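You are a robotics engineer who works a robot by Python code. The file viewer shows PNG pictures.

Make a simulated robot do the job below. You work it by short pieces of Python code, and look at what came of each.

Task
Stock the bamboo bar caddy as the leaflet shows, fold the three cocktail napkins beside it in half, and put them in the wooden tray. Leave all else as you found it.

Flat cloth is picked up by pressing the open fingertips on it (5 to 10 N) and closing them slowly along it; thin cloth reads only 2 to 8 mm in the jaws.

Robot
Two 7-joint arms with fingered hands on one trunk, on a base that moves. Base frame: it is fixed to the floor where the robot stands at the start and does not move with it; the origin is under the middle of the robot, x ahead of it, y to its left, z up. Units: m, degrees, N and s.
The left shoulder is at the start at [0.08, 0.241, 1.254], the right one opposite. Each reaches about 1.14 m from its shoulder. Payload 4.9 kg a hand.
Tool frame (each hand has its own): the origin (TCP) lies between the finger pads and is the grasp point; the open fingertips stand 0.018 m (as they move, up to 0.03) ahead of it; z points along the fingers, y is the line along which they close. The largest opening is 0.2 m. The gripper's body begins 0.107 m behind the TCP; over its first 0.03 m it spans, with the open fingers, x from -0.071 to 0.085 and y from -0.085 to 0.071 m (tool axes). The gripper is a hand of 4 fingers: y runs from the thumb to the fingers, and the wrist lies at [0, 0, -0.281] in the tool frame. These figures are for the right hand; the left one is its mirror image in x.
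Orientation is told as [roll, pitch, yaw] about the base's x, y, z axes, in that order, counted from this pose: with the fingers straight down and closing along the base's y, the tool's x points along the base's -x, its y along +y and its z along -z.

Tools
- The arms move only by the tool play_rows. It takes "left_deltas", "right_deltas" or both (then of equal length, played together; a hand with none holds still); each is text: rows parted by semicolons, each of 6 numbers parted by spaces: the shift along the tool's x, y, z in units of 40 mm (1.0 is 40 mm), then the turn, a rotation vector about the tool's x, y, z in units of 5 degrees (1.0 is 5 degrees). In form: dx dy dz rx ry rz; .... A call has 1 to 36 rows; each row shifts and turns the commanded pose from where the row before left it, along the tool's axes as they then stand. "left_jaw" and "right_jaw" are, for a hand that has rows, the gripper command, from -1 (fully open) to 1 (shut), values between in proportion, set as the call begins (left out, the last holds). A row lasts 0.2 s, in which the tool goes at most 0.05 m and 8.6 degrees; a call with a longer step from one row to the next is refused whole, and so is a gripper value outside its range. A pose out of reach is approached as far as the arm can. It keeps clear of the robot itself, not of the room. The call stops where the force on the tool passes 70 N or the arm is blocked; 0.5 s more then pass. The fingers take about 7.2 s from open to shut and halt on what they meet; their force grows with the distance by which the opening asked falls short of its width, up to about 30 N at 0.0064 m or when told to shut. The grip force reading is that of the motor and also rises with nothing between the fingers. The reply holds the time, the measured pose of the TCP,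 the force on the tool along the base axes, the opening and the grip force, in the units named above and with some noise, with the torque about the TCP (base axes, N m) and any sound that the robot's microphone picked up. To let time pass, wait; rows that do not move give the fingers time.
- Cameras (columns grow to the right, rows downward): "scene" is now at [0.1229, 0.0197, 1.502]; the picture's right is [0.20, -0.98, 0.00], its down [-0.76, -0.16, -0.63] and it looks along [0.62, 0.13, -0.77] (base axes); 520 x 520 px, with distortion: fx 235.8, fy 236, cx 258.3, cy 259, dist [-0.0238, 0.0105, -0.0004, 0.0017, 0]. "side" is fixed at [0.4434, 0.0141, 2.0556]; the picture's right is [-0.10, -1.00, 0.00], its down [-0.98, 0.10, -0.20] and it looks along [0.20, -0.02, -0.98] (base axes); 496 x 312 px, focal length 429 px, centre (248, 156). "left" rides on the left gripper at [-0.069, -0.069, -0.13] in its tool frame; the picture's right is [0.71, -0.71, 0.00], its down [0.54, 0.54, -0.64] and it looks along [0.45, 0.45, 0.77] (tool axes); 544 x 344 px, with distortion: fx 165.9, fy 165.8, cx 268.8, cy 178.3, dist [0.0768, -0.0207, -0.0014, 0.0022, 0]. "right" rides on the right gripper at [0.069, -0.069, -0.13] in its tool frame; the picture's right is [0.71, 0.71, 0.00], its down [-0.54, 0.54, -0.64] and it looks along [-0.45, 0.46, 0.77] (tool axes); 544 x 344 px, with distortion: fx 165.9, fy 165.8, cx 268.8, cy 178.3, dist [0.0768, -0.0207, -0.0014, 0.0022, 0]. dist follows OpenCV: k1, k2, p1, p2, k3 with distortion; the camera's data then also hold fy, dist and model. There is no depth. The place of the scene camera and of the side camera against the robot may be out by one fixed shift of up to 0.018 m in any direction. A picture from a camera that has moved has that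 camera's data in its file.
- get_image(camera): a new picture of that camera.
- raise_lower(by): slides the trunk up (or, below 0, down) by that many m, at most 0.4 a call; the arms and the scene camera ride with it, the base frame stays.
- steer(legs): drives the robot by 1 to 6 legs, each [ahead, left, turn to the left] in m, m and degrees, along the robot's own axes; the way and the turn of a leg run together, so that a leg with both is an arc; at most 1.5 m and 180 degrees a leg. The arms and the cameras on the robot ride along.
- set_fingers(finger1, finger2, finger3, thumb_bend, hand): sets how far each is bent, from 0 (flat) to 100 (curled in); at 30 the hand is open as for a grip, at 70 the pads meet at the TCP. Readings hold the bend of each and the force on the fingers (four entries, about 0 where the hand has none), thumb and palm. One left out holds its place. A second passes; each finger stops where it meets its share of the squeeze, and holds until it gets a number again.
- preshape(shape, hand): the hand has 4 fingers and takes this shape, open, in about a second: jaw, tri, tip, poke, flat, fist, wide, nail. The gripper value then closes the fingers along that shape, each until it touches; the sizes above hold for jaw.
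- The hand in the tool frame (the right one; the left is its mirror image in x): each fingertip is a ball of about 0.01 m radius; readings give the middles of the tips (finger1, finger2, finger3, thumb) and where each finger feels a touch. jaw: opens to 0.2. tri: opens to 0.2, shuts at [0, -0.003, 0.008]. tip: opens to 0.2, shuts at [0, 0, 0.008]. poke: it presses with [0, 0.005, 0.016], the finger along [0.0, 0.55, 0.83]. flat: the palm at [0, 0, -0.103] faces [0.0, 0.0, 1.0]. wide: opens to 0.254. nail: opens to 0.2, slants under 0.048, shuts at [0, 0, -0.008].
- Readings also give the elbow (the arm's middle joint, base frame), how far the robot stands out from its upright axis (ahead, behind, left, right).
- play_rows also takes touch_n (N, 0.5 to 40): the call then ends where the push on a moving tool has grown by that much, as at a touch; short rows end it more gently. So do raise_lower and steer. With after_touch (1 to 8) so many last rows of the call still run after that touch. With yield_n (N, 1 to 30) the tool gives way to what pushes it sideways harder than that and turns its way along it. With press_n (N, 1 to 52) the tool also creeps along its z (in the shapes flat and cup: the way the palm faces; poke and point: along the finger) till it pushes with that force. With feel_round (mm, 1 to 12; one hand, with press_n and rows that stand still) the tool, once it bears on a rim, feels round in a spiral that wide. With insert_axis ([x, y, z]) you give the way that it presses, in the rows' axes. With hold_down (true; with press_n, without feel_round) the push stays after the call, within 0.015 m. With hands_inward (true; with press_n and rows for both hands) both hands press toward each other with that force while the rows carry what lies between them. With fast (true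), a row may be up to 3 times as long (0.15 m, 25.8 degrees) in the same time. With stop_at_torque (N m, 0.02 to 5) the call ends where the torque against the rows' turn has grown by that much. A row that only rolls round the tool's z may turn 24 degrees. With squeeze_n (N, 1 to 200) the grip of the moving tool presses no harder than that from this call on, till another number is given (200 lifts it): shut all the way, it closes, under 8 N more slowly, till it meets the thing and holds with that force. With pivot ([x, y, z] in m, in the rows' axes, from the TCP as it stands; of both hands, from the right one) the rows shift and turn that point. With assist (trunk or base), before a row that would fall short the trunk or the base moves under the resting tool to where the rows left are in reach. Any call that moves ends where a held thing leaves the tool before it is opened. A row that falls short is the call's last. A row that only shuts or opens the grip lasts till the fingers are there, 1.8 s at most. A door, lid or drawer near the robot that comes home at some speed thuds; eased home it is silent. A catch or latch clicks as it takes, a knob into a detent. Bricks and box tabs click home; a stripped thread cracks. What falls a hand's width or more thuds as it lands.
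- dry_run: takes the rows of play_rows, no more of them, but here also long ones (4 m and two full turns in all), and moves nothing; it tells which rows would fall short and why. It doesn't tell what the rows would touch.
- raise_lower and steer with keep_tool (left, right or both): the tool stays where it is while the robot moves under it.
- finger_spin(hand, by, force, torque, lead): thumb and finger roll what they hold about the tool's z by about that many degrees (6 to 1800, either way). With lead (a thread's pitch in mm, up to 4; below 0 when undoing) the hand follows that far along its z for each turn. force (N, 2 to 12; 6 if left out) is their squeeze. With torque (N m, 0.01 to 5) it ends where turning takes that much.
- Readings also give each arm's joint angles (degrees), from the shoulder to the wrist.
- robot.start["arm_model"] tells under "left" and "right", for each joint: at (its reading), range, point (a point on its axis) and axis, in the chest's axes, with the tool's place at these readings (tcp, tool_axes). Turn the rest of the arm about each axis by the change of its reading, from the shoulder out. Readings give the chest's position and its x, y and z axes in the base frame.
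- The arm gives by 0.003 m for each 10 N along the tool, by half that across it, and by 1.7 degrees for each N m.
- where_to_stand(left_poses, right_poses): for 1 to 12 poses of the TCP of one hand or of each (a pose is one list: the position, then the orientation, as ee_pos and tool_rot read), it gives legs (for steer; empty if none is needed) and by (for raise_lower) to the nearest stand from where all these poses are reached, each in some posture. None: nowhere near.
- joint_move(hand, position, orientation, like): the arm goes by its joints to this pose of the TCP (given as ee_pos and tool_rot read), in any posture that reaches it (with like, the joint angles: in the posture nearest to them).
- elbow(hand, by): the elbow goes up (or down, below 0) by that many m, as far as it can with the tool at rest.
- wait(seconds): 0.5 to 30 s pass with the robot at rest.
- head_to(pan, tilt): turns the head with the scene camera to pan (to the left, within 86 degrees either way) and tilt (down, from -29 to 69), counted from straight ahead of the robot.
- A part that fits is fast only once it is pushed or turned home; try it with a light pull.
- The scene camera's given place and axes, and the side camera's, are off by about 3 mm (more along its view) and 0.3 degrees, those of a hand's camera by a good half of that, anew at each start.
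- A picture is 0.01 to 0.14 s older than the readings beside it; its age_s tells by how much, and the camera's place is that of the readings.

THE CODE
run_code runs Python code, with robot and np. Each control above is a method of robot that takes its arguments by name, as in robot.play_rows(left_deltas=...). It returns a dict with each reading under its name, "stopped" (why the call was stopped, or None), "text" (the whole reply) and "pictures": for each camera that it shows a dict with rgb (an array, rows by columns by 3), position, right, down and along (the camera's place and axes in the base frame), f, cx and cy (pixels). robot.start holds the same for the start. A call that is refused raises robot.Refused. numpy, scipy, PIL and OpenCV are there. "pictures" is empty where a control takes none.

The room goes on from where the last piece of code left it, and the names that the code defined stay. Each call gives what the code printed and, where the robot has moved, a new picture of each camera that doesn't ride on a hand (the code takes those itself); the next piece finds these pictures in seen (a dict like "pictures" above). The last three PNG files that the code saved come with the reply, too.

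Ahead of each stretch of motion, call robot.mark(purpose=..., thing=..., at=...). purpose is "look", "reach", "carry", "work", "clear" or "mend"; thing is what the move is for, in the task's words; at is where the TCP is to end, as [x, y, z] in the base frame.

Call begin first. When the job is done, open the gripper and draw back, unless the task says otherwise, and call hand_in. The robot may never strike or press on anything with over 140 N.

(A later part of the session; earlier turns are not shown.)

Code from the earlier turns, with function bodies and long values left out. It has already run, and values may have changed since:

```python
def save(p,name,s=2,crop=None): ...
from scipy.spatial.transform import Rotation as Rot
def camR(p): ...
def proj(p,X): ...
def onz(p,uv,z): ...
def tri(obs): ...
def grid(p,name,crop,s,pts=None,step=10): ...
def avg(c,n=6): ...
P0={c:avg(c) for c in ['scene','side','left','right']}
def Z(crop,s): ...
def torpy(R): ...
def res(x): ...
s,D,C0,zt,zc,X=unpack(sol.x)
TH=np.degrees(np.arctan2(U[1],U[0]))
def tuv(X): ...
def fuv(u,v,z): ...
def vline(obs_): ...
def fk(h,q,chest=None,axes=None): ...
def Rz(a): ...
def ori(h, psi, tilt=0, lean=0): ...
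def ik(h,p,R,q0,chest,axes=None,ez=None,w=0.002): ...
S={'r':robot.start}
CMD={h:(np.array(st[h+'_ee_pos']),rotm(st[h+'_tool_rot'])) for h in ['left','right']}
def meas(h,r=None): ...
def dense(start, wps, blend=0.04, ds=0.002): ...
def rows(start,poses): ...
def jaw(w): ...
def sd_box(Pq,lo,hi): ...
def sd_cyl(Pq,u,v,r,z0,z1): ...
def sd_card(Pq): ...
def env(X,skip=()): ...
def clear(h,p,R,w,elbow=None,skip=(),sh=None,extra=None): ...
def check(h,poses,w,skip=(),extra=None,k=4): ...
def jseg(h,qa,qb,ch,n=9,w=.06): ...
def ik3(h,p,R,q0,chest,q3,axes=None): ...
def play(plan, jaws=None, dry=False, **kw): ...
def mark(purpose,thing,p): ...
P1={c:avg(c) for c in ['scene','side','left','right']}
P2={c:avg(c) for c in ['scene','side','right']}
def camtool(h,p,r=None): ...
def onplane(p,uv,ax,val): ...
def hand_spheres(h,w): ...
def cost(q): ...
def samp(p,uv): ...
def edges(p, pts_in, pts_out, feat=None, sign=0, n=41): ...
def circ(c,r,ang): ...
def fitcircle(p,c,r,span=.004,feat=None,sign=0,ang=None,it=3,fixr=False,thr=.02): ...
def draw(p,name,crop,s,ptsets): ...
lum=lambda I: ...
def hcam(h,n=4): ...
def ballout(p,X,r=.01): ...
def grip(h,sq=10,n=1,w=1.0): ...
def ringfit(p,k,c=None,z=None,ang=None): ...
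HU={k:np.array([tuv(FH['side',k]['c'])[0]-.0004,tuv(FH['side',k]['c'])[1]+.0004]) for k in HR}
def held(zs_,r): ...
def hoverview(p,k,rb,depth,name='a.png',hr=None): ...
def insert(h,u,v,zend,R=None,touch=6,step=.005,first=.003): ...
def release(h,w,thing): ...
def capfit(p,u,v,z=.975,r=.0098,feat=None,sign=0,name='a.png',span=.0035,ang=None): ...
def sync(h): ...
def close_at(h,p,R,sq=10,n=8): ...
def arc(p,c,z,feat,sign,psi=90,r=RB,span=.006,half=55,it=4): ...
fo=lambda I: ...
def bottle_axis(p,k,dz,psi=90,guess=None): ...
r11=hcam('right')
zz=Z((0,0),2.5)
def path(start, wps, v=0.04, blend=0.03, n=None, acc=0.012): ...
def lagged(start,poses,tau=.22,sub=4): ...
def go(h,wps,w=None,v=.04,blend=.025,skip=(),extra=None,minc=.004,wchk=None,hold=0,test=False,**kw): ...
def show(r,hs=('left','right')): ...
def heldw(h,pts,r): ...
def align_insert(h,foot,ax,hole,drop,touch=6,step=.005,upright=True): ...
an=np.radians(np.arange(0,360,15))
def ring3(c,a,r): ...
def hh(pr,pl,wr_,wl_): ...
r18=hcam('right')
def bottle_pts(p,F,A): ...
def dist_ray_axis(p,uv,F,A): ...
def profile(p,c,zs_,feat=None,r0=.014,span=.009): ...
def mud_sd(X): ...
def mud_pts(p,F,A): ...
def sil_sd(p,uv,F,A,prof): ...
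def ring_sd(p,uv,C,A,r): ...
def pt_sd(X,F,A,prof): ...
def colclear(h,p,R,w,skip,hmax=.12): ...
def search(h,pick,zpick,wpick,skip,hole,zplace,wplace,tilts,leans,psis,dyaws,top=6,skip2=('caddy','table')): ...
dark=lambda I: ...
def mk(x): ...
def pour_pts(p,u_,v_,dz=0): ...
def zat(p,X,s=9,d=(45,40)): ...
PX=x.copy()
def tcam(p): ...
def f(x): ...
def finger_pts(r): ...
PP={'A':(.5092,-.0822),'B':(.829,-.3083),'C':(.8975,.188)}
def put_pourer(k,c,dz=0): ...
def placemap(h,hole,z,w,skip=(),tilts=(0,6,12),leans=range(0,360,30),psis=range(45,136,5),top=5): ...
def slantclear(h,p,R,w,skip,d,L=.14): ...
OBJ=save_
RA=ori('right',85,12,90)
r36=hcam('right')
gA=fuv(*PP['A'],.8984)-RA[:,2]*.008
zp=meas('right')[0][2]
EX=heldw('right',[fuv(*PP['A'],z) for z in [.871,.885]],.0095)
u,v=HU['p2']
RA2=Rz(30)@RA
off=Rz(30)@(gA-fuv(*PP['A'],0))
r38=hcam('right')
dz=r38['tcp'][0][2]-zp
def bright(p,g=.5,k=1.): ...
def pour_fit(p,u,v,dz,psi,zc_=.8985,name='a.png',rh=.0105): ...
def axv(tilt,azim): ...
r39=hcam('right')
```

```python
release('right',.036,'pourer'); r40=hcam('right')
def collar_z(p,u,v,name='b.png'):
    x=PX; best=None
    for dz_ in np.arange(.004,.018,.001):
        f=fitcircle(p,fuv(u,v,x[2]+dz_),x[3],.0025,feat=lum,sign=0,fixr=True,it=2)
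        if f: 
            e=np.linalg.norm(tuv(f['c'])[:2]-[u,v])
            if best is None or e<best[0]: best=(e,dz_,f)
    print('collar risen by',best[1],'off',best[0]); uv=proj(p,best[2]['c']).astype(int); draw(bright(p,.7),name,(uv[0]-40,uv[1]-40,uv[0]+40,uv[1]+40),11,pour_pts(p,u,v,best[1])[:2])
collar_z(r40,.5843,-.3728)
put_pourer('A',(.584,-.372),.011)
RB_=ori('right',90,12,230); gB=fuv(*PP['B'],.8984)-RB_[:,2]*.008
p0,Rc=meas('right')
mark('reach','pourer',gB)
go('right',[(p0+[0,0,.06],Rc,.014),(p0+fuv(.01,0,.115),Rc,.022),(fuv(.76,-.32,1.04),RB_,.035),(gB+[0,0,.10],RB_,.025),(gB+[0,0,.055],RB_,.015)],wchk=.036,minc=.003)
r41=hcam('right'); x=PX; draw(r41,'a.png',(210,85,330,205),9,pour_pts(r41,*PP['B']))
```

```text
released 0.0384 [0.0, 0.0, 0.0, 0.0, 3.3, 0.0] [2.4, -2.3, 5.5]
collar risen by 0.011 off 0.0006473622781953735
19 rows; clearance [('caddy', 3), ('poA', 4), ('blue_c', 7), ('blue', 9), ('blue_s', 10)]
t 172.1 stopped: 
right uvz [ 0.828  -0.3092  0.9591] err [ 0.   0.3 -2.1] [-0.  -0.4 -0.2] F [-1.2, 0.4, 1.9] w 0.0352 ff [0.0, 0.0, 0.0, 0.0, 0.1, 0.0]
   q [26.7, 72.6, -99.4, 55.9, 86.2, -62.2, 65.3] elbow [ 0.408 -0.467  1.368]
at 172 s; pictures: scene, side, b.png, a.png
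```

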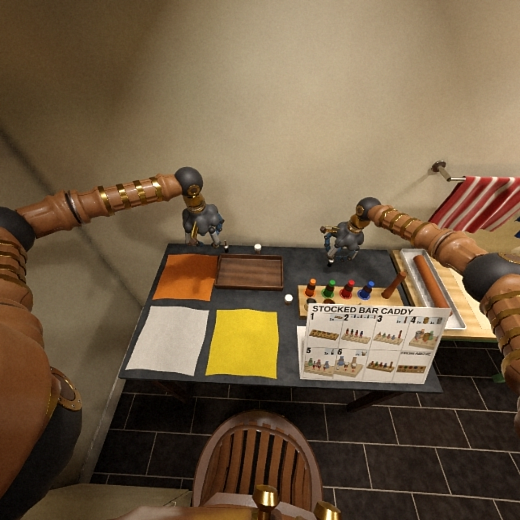

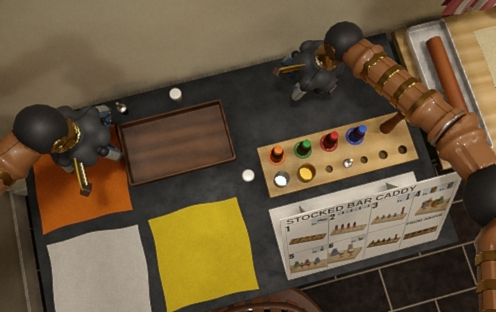

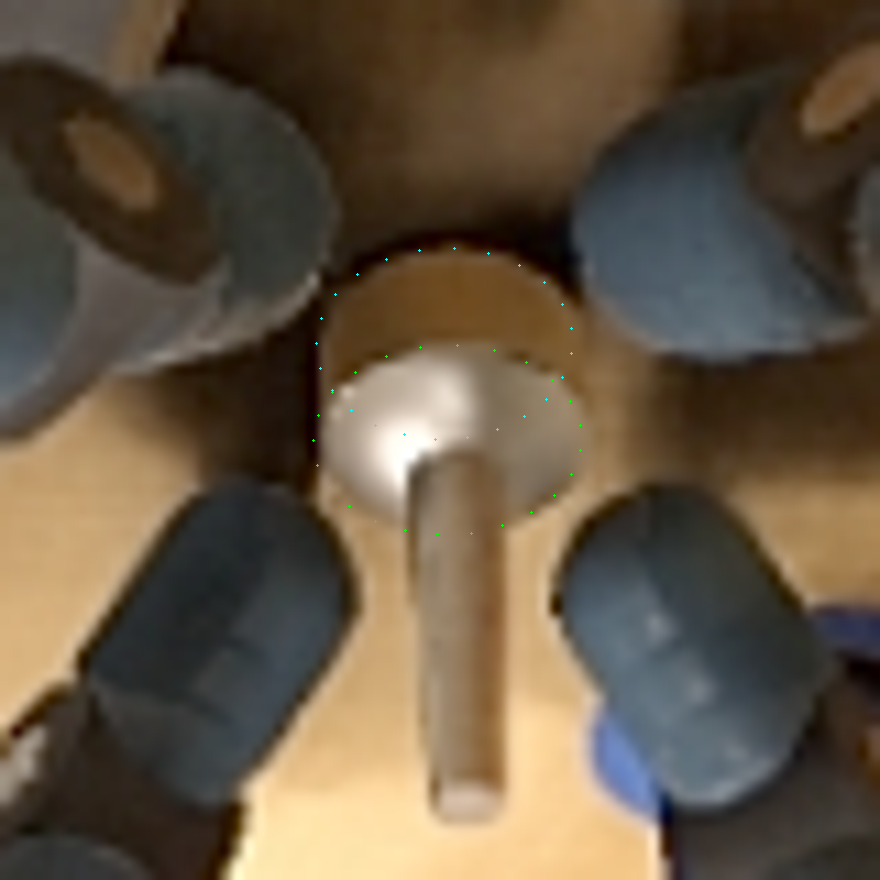

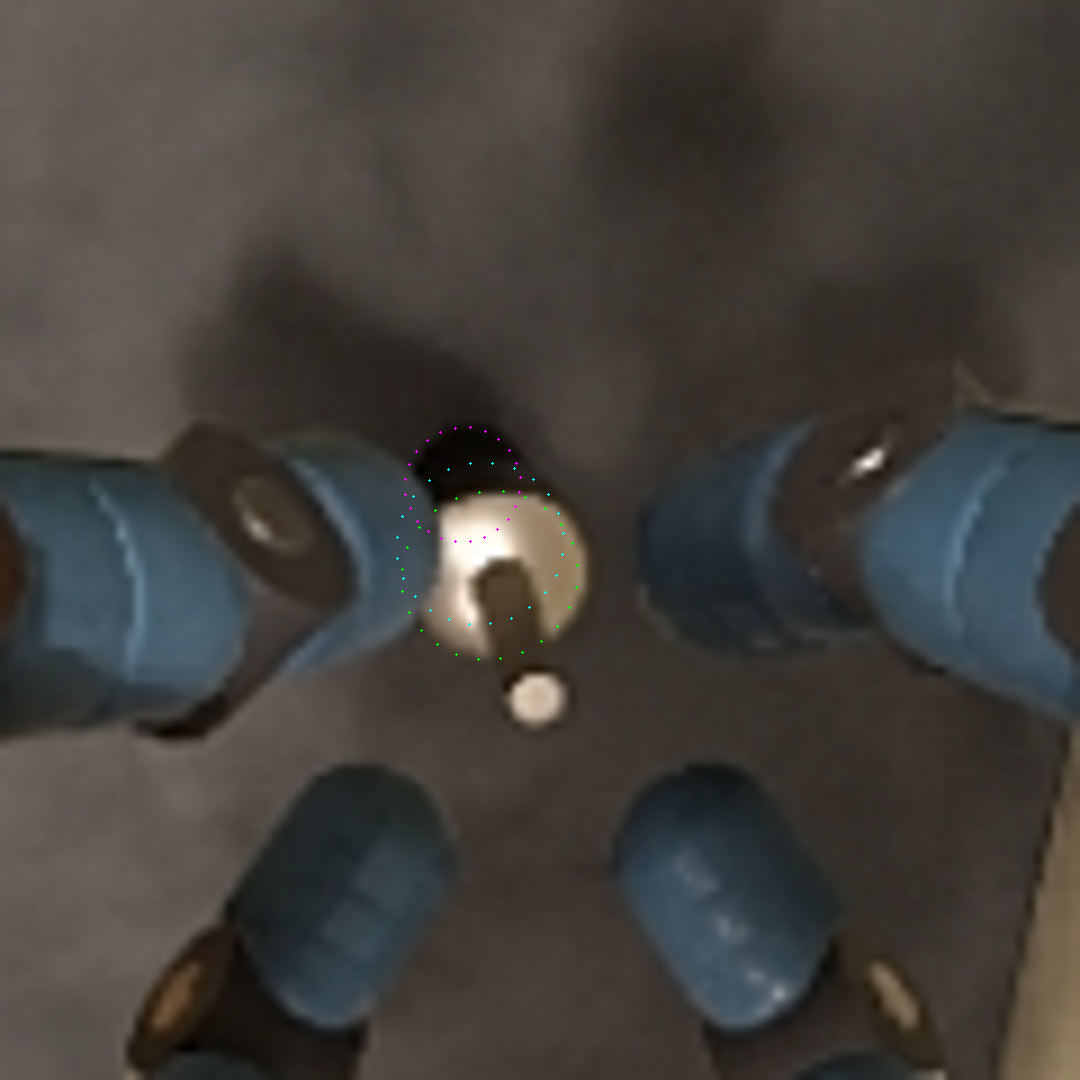

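```python
x=PX
fc=fitcircle(r41,fuv(*PP['B'],x[2]),x[3],.003,feat=lum,sign=-1,ang=np.r_[np.arange(-70,110,6),np.arange(235,265,6)]+TH,fixr=True); print(tuv(fc['c']),fc['n'])
PP['B']=tuple(tuv(fc['c'])[:2]); assert np.hypot(PP['B'][0]-.83,PP['B'][1]+.308)<.002
put_pourer('B',PP['B']); gB=fuv(*PP['B'],.8986)-RB_[:,2]*.008
go('right',[(gB,RB_,.011)],jaw(.043),wchk=.04)
close_at('right',gB,RB_,sq=8,n=7); zp=meas('right')[0][2]; print(S['r']['right_fingertips'])
assert min(np.array(S['r']['right_finger forces'])[[0,1,2,4]])>3
for k in ['poB','poBs']: del OBJ[k]
EX=heldw('right',[fuv(*PP['B'],z) for z in [.871,.885]],.0095)
u,v=.5841,-.3221; off=gB-fuv(*PP['B'],0)
mark('carry','pourer',fuv(u,v,.012)+off)
go('right',[(gB+[0,0,.06],RB_,.022),(fuv(.76,-.31,.16)+off,RB_,.03),(fuv(u+.003,v,.16)+off,RB_,.03),(fuv(u,v,.11)+off,RB_,.02),(fuv(u,v,.046)+off,RB_,.012)],skip=['table'],extra=EX)
r42=hcam('right'); dz=r42['tcp'][0][2]-zp
fp,fh,fc=pour_fit(r42,u,v,dz,90)
```

```text
[ 0.8303 -0.3081  0.9049] 33
5 rows; clearance [('poB', 6), ('poBs', 13), ('table', 21), ('wall', 71), ('caddy', 79)]
t 174.0 stopped: 
right uvz [ 0.8295 -0.3094  0.9068] err [0.2 0.  0.4] [-0.2 -0.1 -0.2] F [-0.4, -0.4, 3.0] w 0.0416 ff [0.0, 0.0, 0.0, 0.1, 0.0, 0.1]
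   q [23.7, 68.2, -98.1, 48.6, 84.9, -59.4, 61.1] elbow [ 0.409 -0.442  1.336]
t 175.7 stopped: 
right uvz [ 0.8293 -0.3089  0.9065] err [-0.1  0.4  0.1] [0.1 0.2 0.4] F [-0.1, -1.2, 2.6] w 0.0176 ff [5.1, 6.3, 4.9, 0.0, 6.4, 0.0]
   q [23.8, 68.0, -97.9, 48.5, 85.1, -59.4, 61.2] elbow [ 0.408 -0.442  1.335]
[[0.0205, -0.0003, 0.0081], [0.001, 0.0215, 0.0087], [-0.0197, 0.0003, 0.0085], [-0.0005, -0.0175, 0.009]]
22 rows; clearance [('caddy', 10), ('card', 12), ('poAs', 15), ('red', 21), ('red_c', 22)]
t 181.2 stopped: 
right uvz [ 0.5836 -0.3235  0.9525] err [ 0.6 -0.   0.1] [ 0.2  0.  -0.1] F [-0.6, -1.6, 1.7] w 0.0186 ff [6.7, 8.9, 7.5, 0.0, 8.6, 0.0]
   q [57.0, 73.8, -113.8, 105.9, 67.6, -60.6, 91.1] elbow [ 0.245 -0.625  1.368]
plug (array([ 0.5873, -0.3207,  0.9094]), np.int64(18), np.float64(0.00041))
hole (array([ 0.5833, -0.3228,  0.8985]), np.int64(16), np.float64(0.00039))
collar (array([ 0.5859, -0.3226,  0.9509]), np.int64(27), np.float64(0.00041))
tips [ 0.5856 -0.3225  0.9448]
at 181 s; pictures: scene, side, a.png
```

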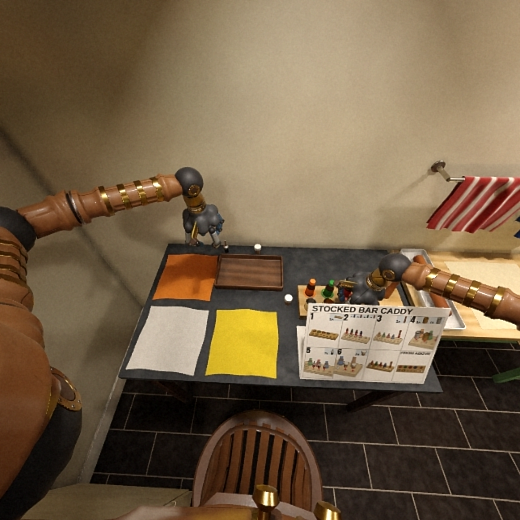

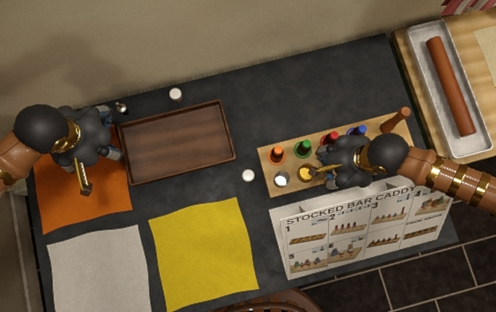

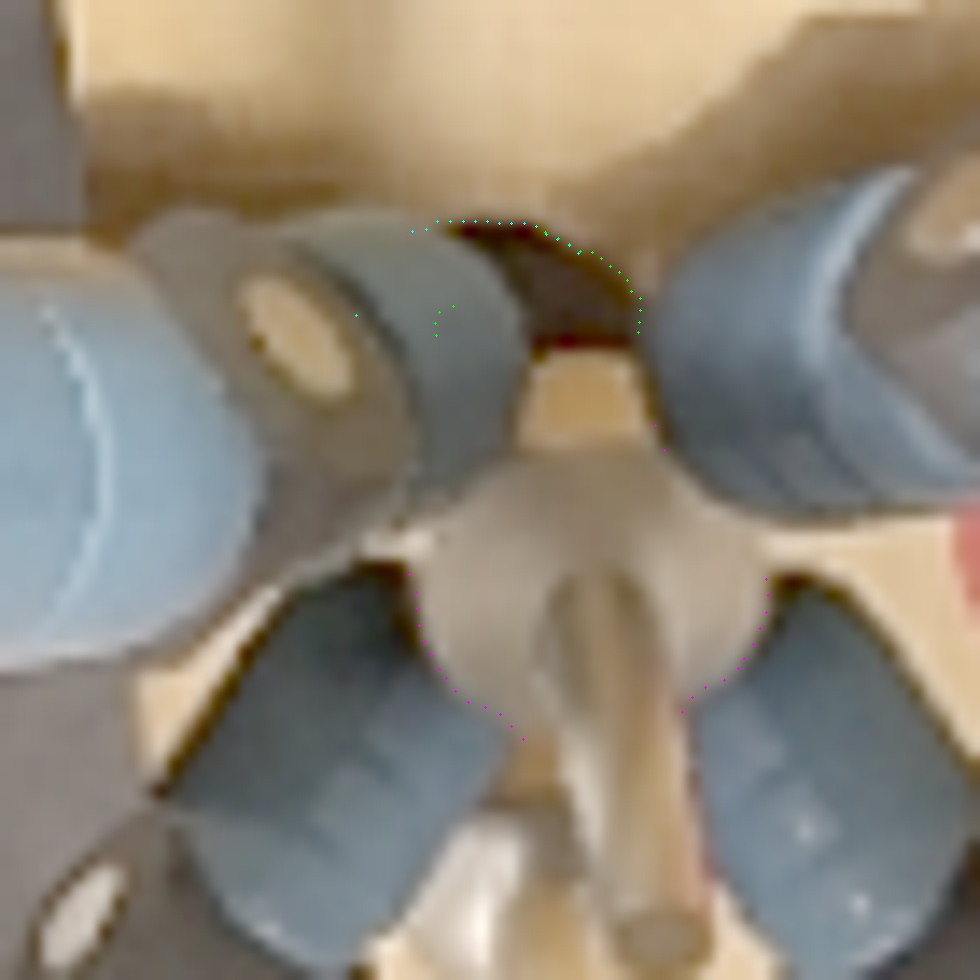

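```python
r=align_insert('right',fuv(.5871,-.3211,.9086),axv(2.6,230),(.584,-.3222),.038,touch=5,step=.004)
r43=hcam('right'); draw(bright(r43,.7),'a.png',(225,105,315,205),10,[proj(r43,circ(fuv(.584,-.3224,.8985),.0105,an))])
```

```text
t 184.2 stopped: stopped in row 12 (right hand): the force on the tool changed by as much as was asked; the
right uvz [ 0.5819 -0.3244  0.9206] err [0. 0. 0.] [0. 0. 0.] F [-0.9, -1.3, 1.9] w 0.0188 ff [5.6, 8.5, 8.3, 0.0, 8.4, 0.1]
   q [55.0, 72.3, -115.7, 102.8, 66.0, -60.7, 91.6] elbow [ 0.256 -0.613  1.355]
went down 0.03204158189225803 foot z 0.8765584181077419
at 184 s; pictures: scene, side, a.png
```

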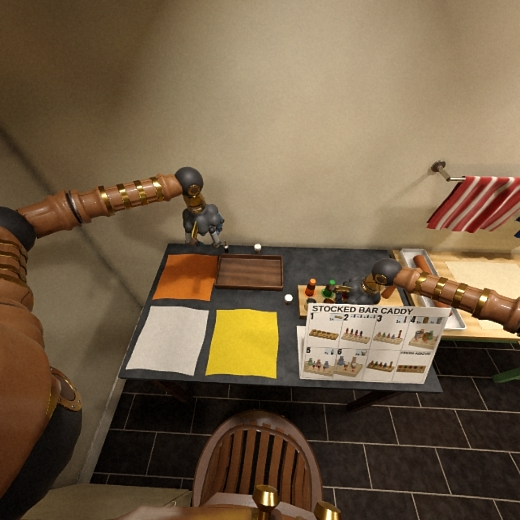

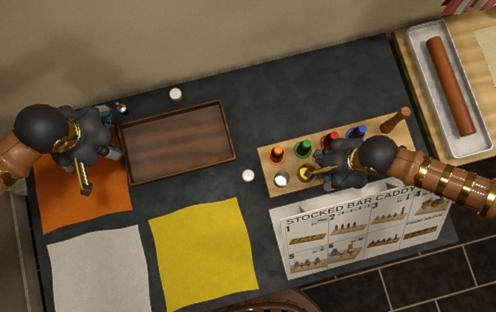

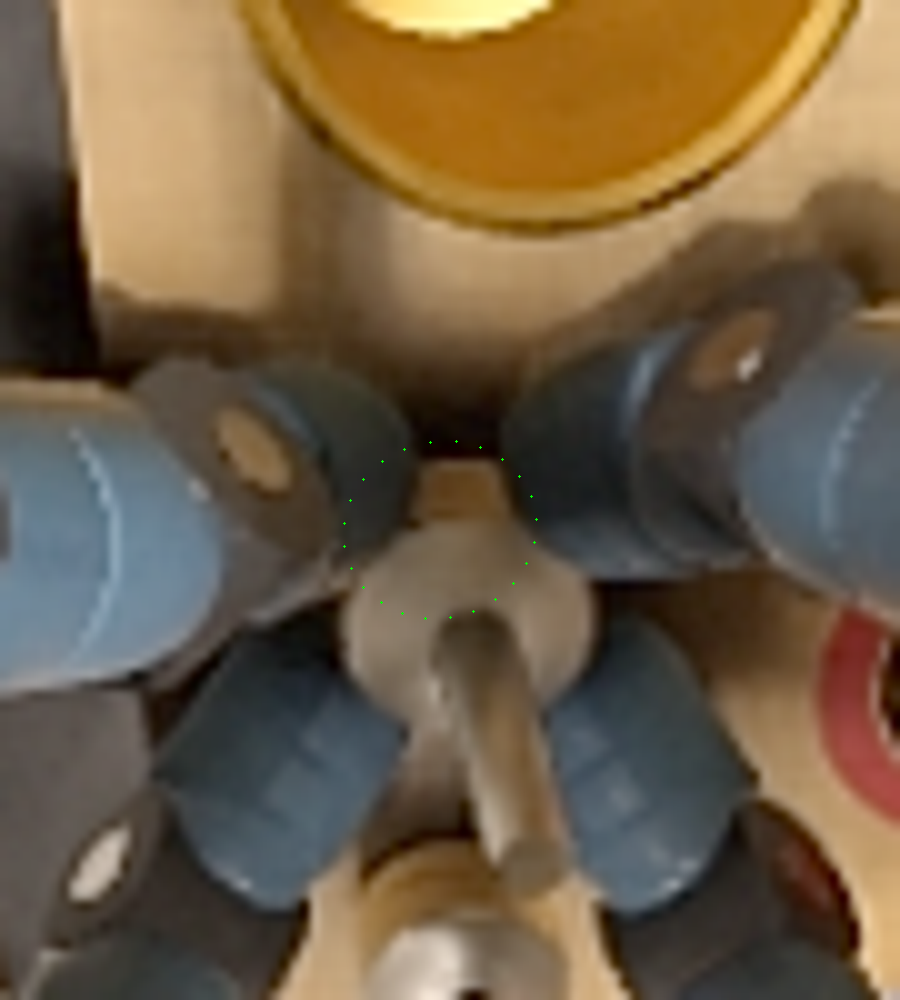

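```python
grid(bright(P0['scene'],.6),'a.png',(0,380,360,520),4)
grid(bright(P1['scene'],.6),'b.png',(0,380,360,520),4)
save(bright(r18,.7),'c.png',2.5)
print(robot.where_to_stand(right_poses=[list(map(float,np.r_[fuv(.8975,.188,.906),torpy(ori('right',90,10,180))])),list(map(float,np.r_[fuv(.845,.25,.88),torpy(ori('right',180))]))])['text'])
```

```text
legs: [[0.225, 0.15, 0.0]]
by: -0.2
at 184 s; pictures: scene, side, a.png, b.png, c.png
```

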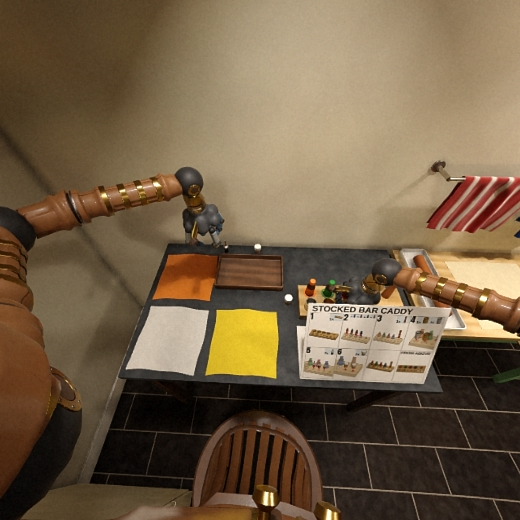

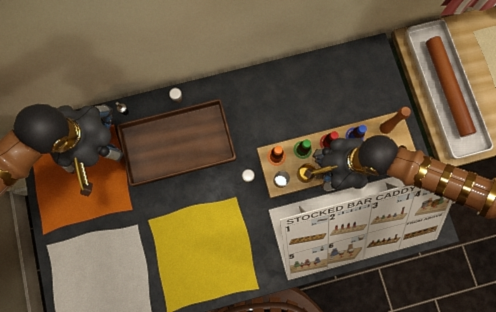

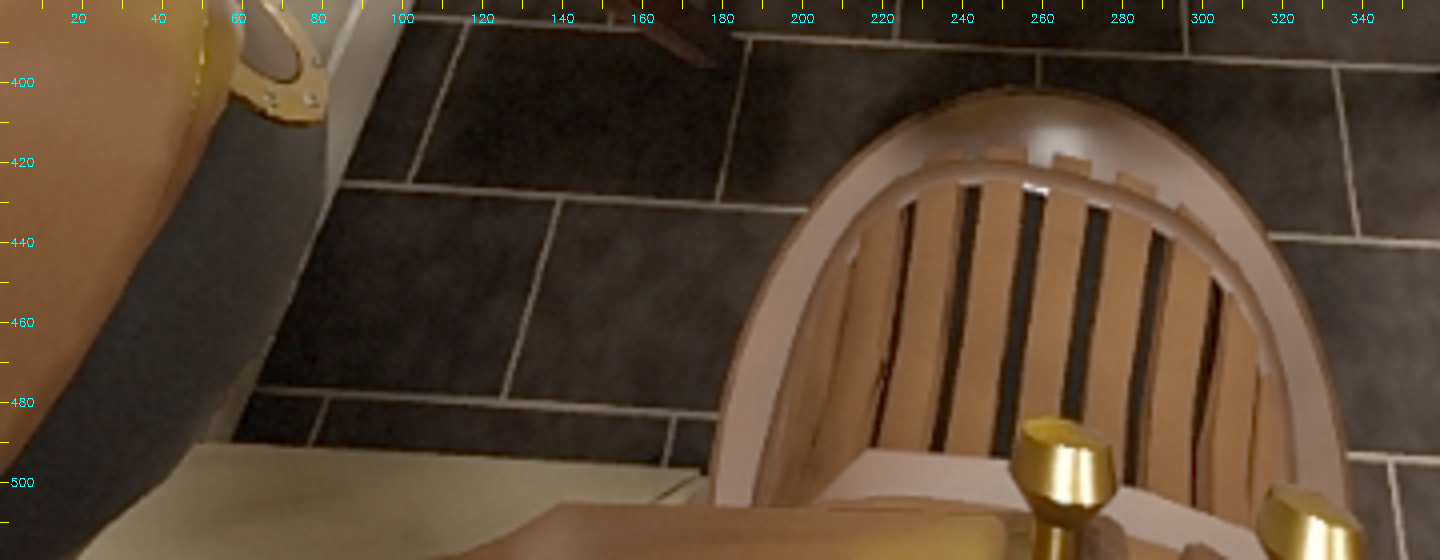

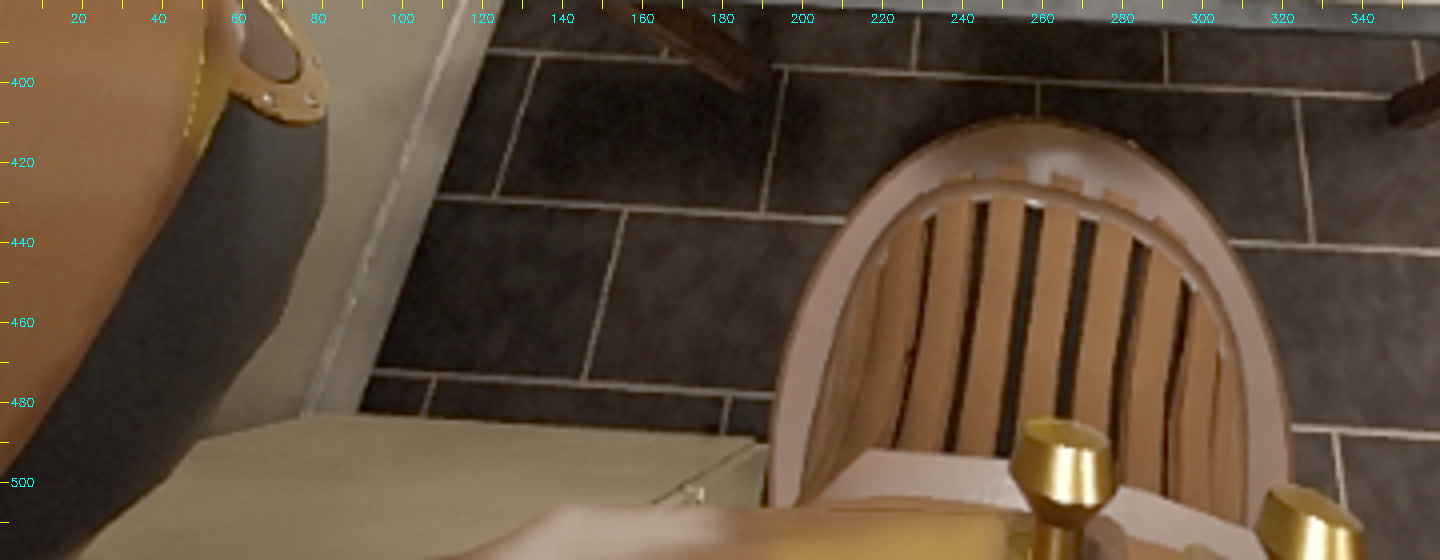

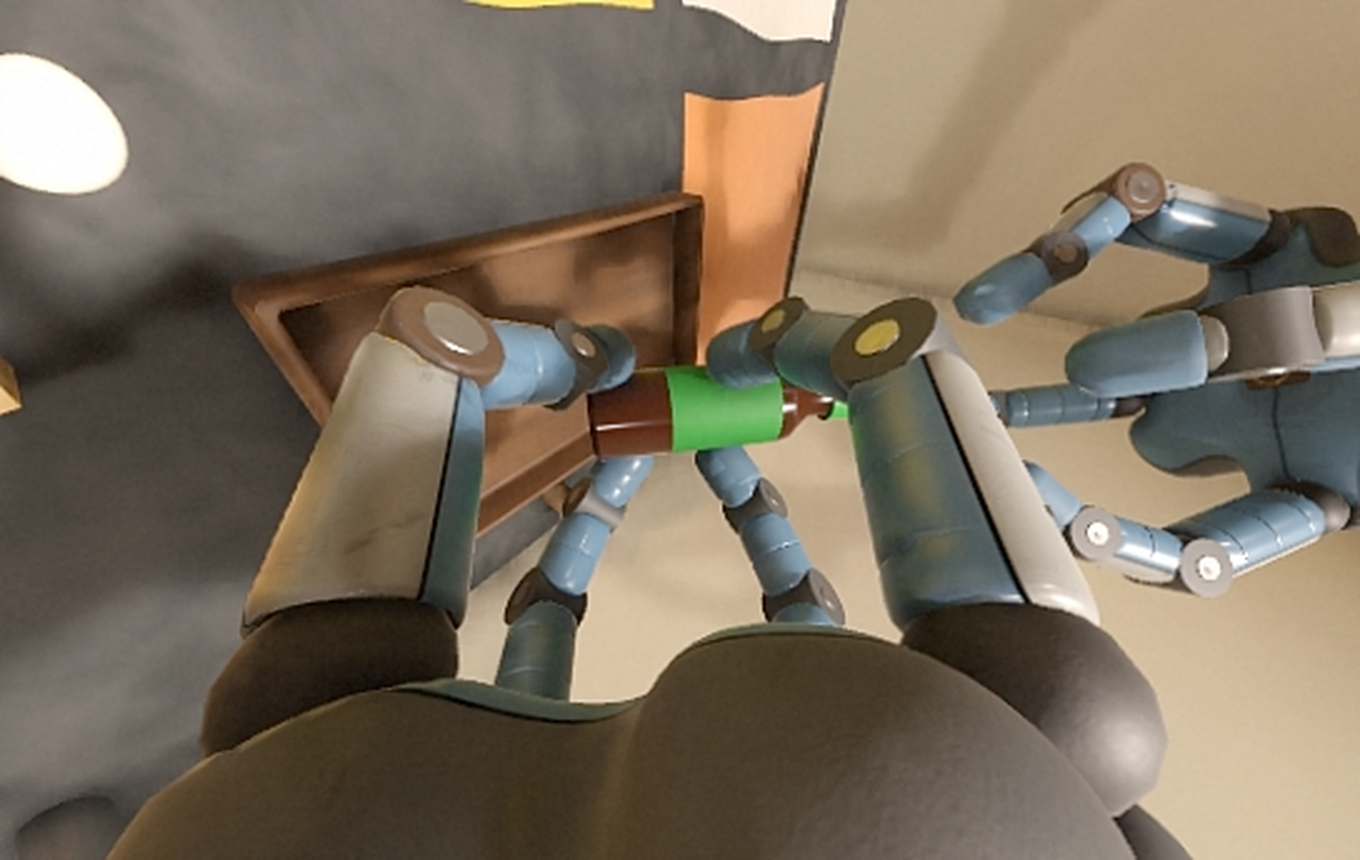

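```python
def fixscene(p):
    q=dict(p); q['position']=np.array(p['position'])+(C0['scene']['position']-P0['scene']['position'])
    Rm_=Rot.from_rotvec(D[0,3:]).as_matrix() if False else camR(C0['scene']).T@camR(P0['scene'])
    for k in ['right','down','along']: q[k]=Rm_@np.array(p[k])
    return q
s0=C0['scene']; s1=fixscene(P1['scene']); z4=Z((0,380),4)
print('cabinet foot',tuv(onz(s0,[z4(232,445),z4(700,470)],0)),tuv(onz(s1,[z4(360,415),z4(755,440)],0)))
print('cabinet edge',tuv(tri([(s0,z4(698,475)),(s1,z4(755,443))])[0]))
print('table legs',tuv(onz(s0,z4(712,66),0)),tuv(onz(s1,[z4(742,90),z4(1395,120)],0)))
for nm,a,b in [('front',(1035,85),(1035,116)),('left',(712,480),(772,440)),('right',(1350,490),(1293,460)),('ring front',(1010,160),(1015,182))]:
    for z in [.1,.2,.3]: print(nm,z,onz(s0,z4(*a),z),onz(s1,z4(*b),z))
save(bright(P0['left'],.6),'a.png',5,(290,170,544,344)); save(bright(P2['right'],.7),'b.png',6,(0,120,160,344))
```

```text
cabinet foot [[-0.0551  0.9171  0.    ]
 [-0.0547  0.375   0.    ]] [[-0.0517  0.9149  0.    ]
 [-0.0535  0.3719  0.    ]]
cabinet edge [-0.0426  0.3442  0.1266]
table legs [0.3442 0.4626 0.    ] [[ 0.3495  0.4835  0.    ]
 [ 0.3515 -0.5581  0.    ]]
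front 0.1 [0.3216 0.0618 0.1   ] [0.3173 0.0617 0.1   ]
front 0.2 [0.3079 0.0588 0.2   ] [0.3061 0.0592 0.2   ]
front 0.3 [0.2942 0.0557 0.3   ] [0.2948 0.0566 0.3   ]
left 0.1 [-0.1026  0.3228  0.1   ] [-0.0945  0.3179  0.1   ]
left 0.2 [-0.0859  0.3011  0.2   ] [-0.0808  0.2997  0.2   ]
left 0.3 [-0.0692  0.2793  0.3   ] [-0.0671  0.2816  0.3   ]
right 0.1 [ 0.0268 -0.3336  0.1   ] [ 0.0216 -0.3273  0.1   ]
right 0.2 [ 0.0342 -0.3084  0.2   ] [ 0.0282 -0.3062  0.2   ]
right 0.3 [ 0.0416 -0.2831  0.3   ] [ 0.0349 -0.2851  0.3   ]
ring front 0.1 [0.2358 0.0759 0.1   ] [0.2315 0.0737 0.1   ]
ring front 0.2 [0.2283 0.0719 0.2   ] [0.2254 0.0704 0.2   ]
ring front 0.3 [0.2207 0.0678 0.3   ] [0.2193 0.0671 0.3   ]
at 184 s; pictures: a.png, b.png
```

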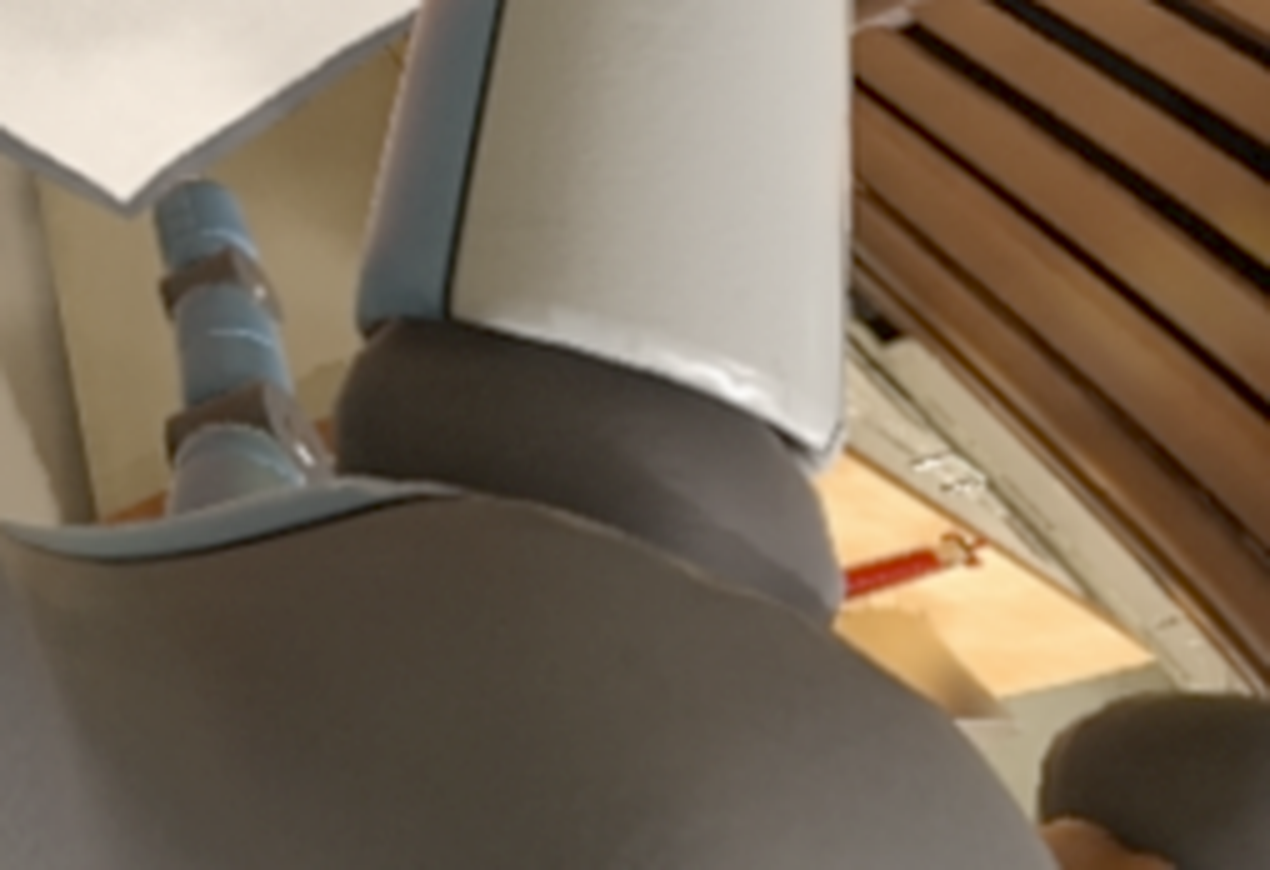

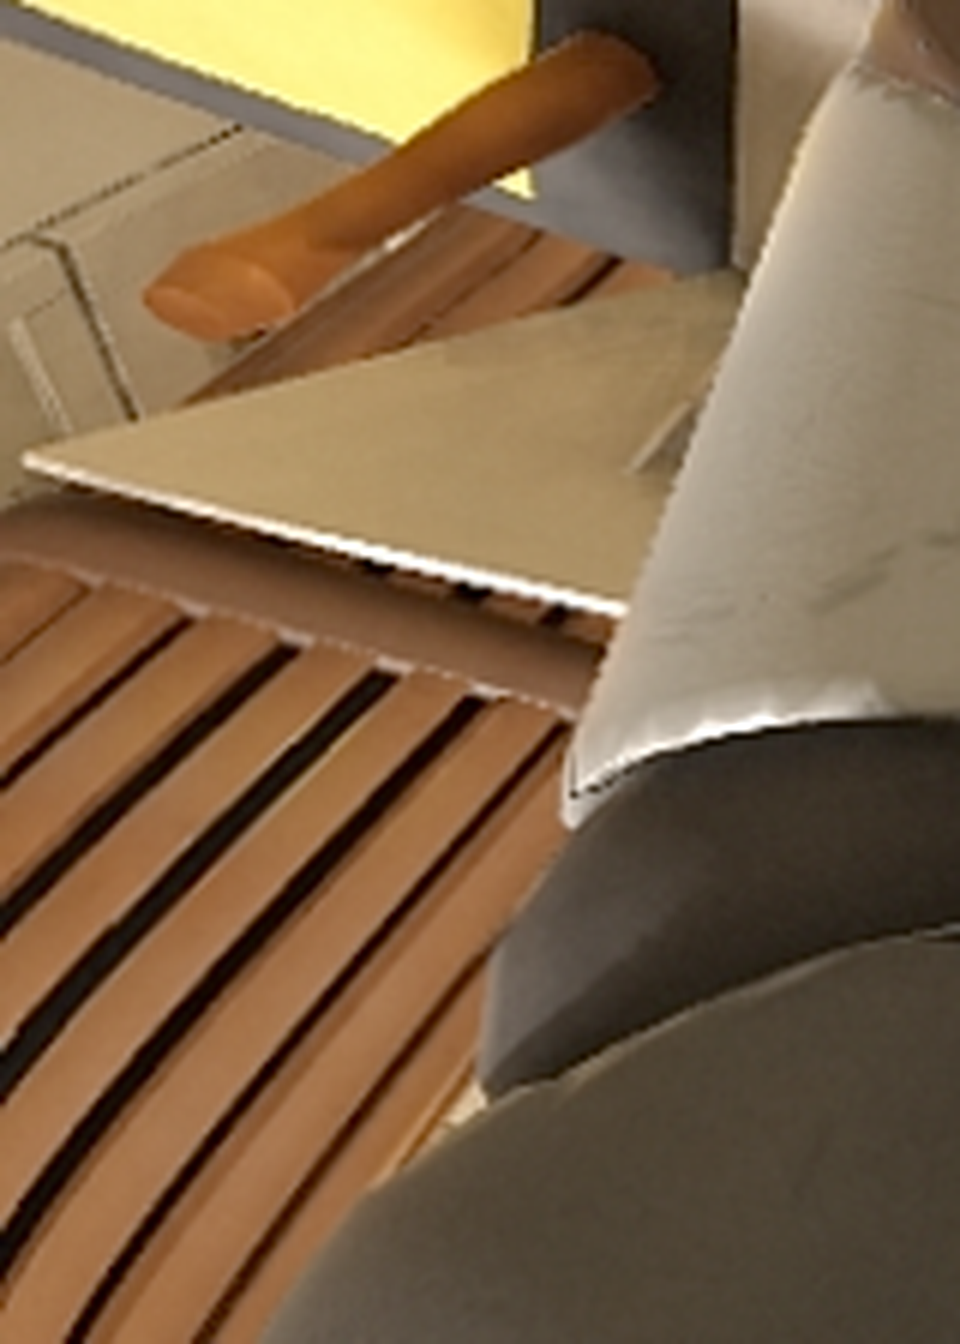

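```python
def release(h,w,thing,up=0.):
    mark('clear',thing,CMD[h][0]+[0,0,.08]); sync(h)
    if up: r=play({h:[CMD[h]]*2+[(CMD[h][0]+[0,0,up],CMD[h][1])]},{h:jaw(w)})
    else: r=play({h:[CMD[h]]},{h:jaw(w)})
    print('released',r[h+'_gripper_width'],r[h+'_finger forces'],r[h+'_wrist_force']); return r
release('right',.036,'pourer'); r44=hcam('right'); collar_z(r44,.584,-.3224)
put_pourer('B',(.584,-.3222),.011)
p0,Rc=meas('right')
go('right',[(p0+[0,0,.06],Rc,.014),(p0+fuv(.012,0,.135),Rc,.024)],wchk=.036,minc=-.002)
Pb={c:avg(c) for c in ['scene','side']}
mark('reach','pourer',fuv(.72,-.03,1.055))
r=robot.steer(legs=[[.056,.017,24.3]]); S['r']=r; sync('left'); sync('right'); show(r); print(r['robot x, y, heading'],r['chest position'],r['stands out'])
r45=hcam('right'); l45=hcam('left'); save(r45,'a.png',2.5)
```

```text
released 0.0372 [0.0, 0.1, 1.7, 0.0, 0.0, 0.1] [-0.4, -0.9, 3.6]
collar risen by 0.012 off 0.00011513867782580416
9 rows; clearance [('caddy', 2), ('poB', 3), ('poA', 9), ('green_c', 10), ('poBs', 10)]
t 188.0 stopped: 
right uvz [ 0.5936 -0.324   1.0558] err [-0.1 -0.  -0.5] [ 0.3 -0.3  0. ] F [-1.0, -1.2, 1.0] w 0.0364 ff [0.0, 0.0, 0.0, 0.0, 0.0, 0.0]
   q [55.7, 81.4, -106.1, 110.8, 76.3, -68.8, 93.2] elbow [ 0.262 -0.633  1.429]
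t 189.8 stopped: 
left uvz [0.6568 0.532  1.1001] err [0. 0. 0.] [0. 0. 0.] F [-2.2, -0.2, -1.2] w 0.0488 ff [0.0, 0.1, 0.1, 0.1, 0.0, 0.1]
   q [58.6, 80.5, -98.2, 102.8, 70.4, -78.2, 10.8] elbow [0.232 0.684 1.428]
right uvz [ 0.7288 -0.0328  1.0561] err [0. 0. 0.] [0. 0. 0.] F [0.1, -1.3, 0.2] w 0.0364 ff [0.1, 0.0, 0.1, 0.0, 0.1, 0.1]
   q [55.8, 81.4, -106.1, 110.8, 76.3, -68.8, 93.2] elbow [ 0.556 -0.45   1.43 ]
[0.0546, 0.0268, 24.4] [0.057, 0.0284, 1.5076] [0.78, 0.3, 0.68, 0.66]
at 190 s; pictures: scene, side, b.png, a.png
```

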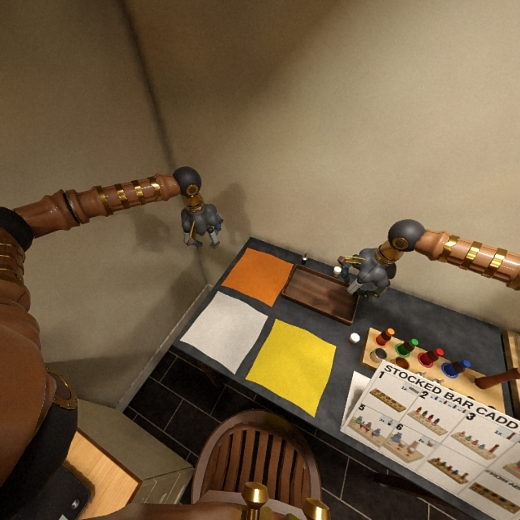

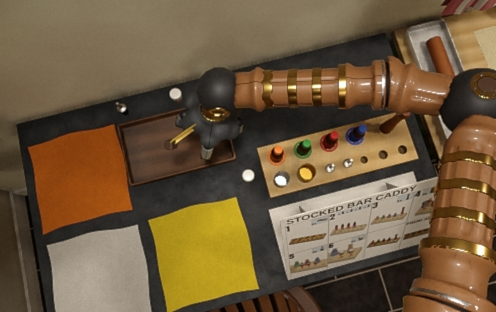

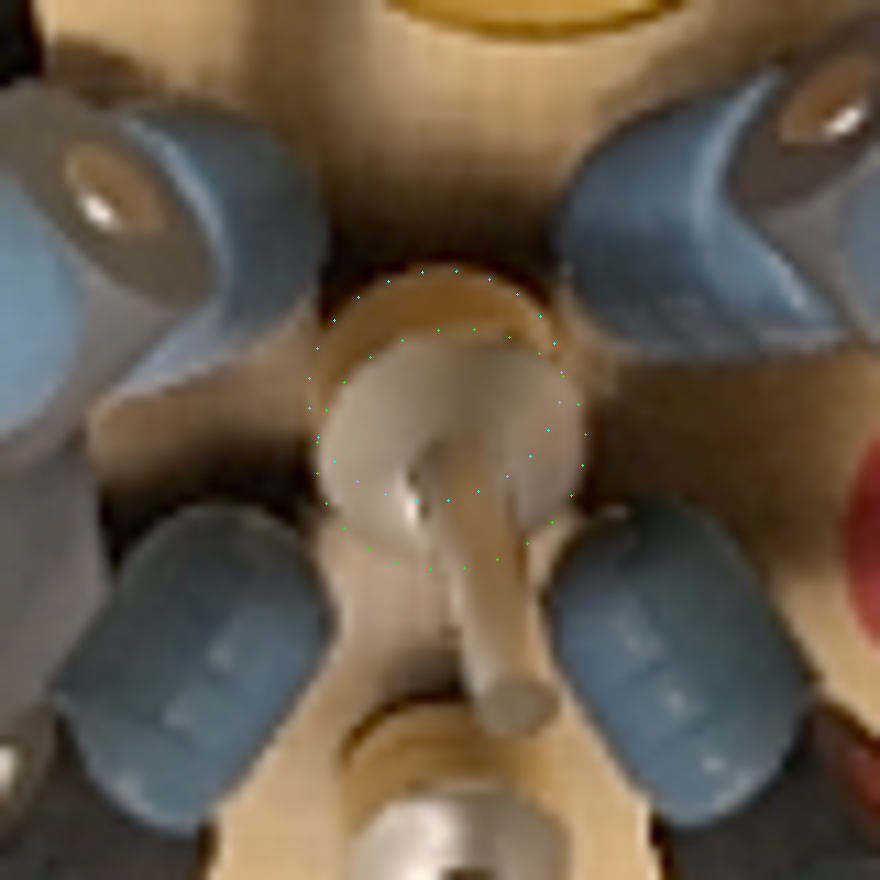

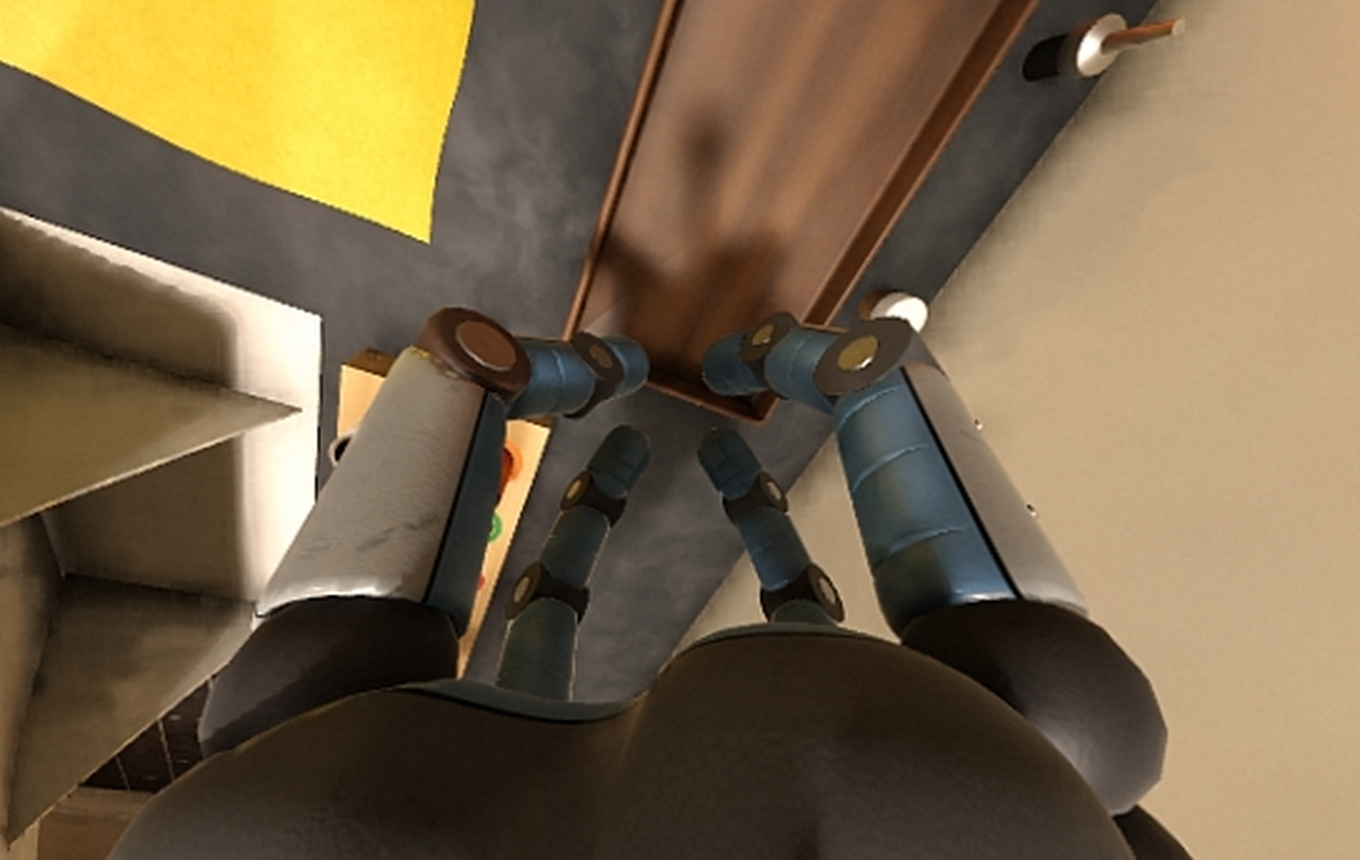

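```python
for h,p in [('right',r45),('left',l45)]:
    pp,RR=p['tcp']; print(h,'offset left over',p['position']-(pp+RR@np.array([.069 if h=='right' else -.069,-.069,-.13])))
x=PX
K_=[fuv(.580,-.0583,.863),fuv(.5495,-.1453,.898),fuv(.6916,-.1461,.898),fuv(.5222,-.1353,.866),fuv(.4795,-.135,1.127),fuv(.8518,-.085,.898)]
draw(r45,'a.png',(100,70,380,200),5,[proj(r45,np.array(K_)),proj(r45,circ(fuv(.898,.034,.907),.016,an))])
draw(r45,'b.png',(395,0,485,50),12,pour_pts(r45,*PP['C']))
print(tuv(onz(r45,zz(431,242),.863)),tuv(onz(r11,zz(282,84),.863)),tuv(onz(r45,zz(341,364),.898)),tuv(onz(r11,zz(289,326),.898)))
```

```text
right offset left over [-0.0001 -0.0001  0.0003]
left offset left over [0.0006 0.0001 0.0001]
[ 0.5804 -0.0547  0.863 ] [ 0.5795 -0.0566  0.863 ] [ 0.5488 -0.1464  0.898 ] [ 0.5527 -0.1452  0.898 ]
at 190 s; pictures: a.png, b.png
```

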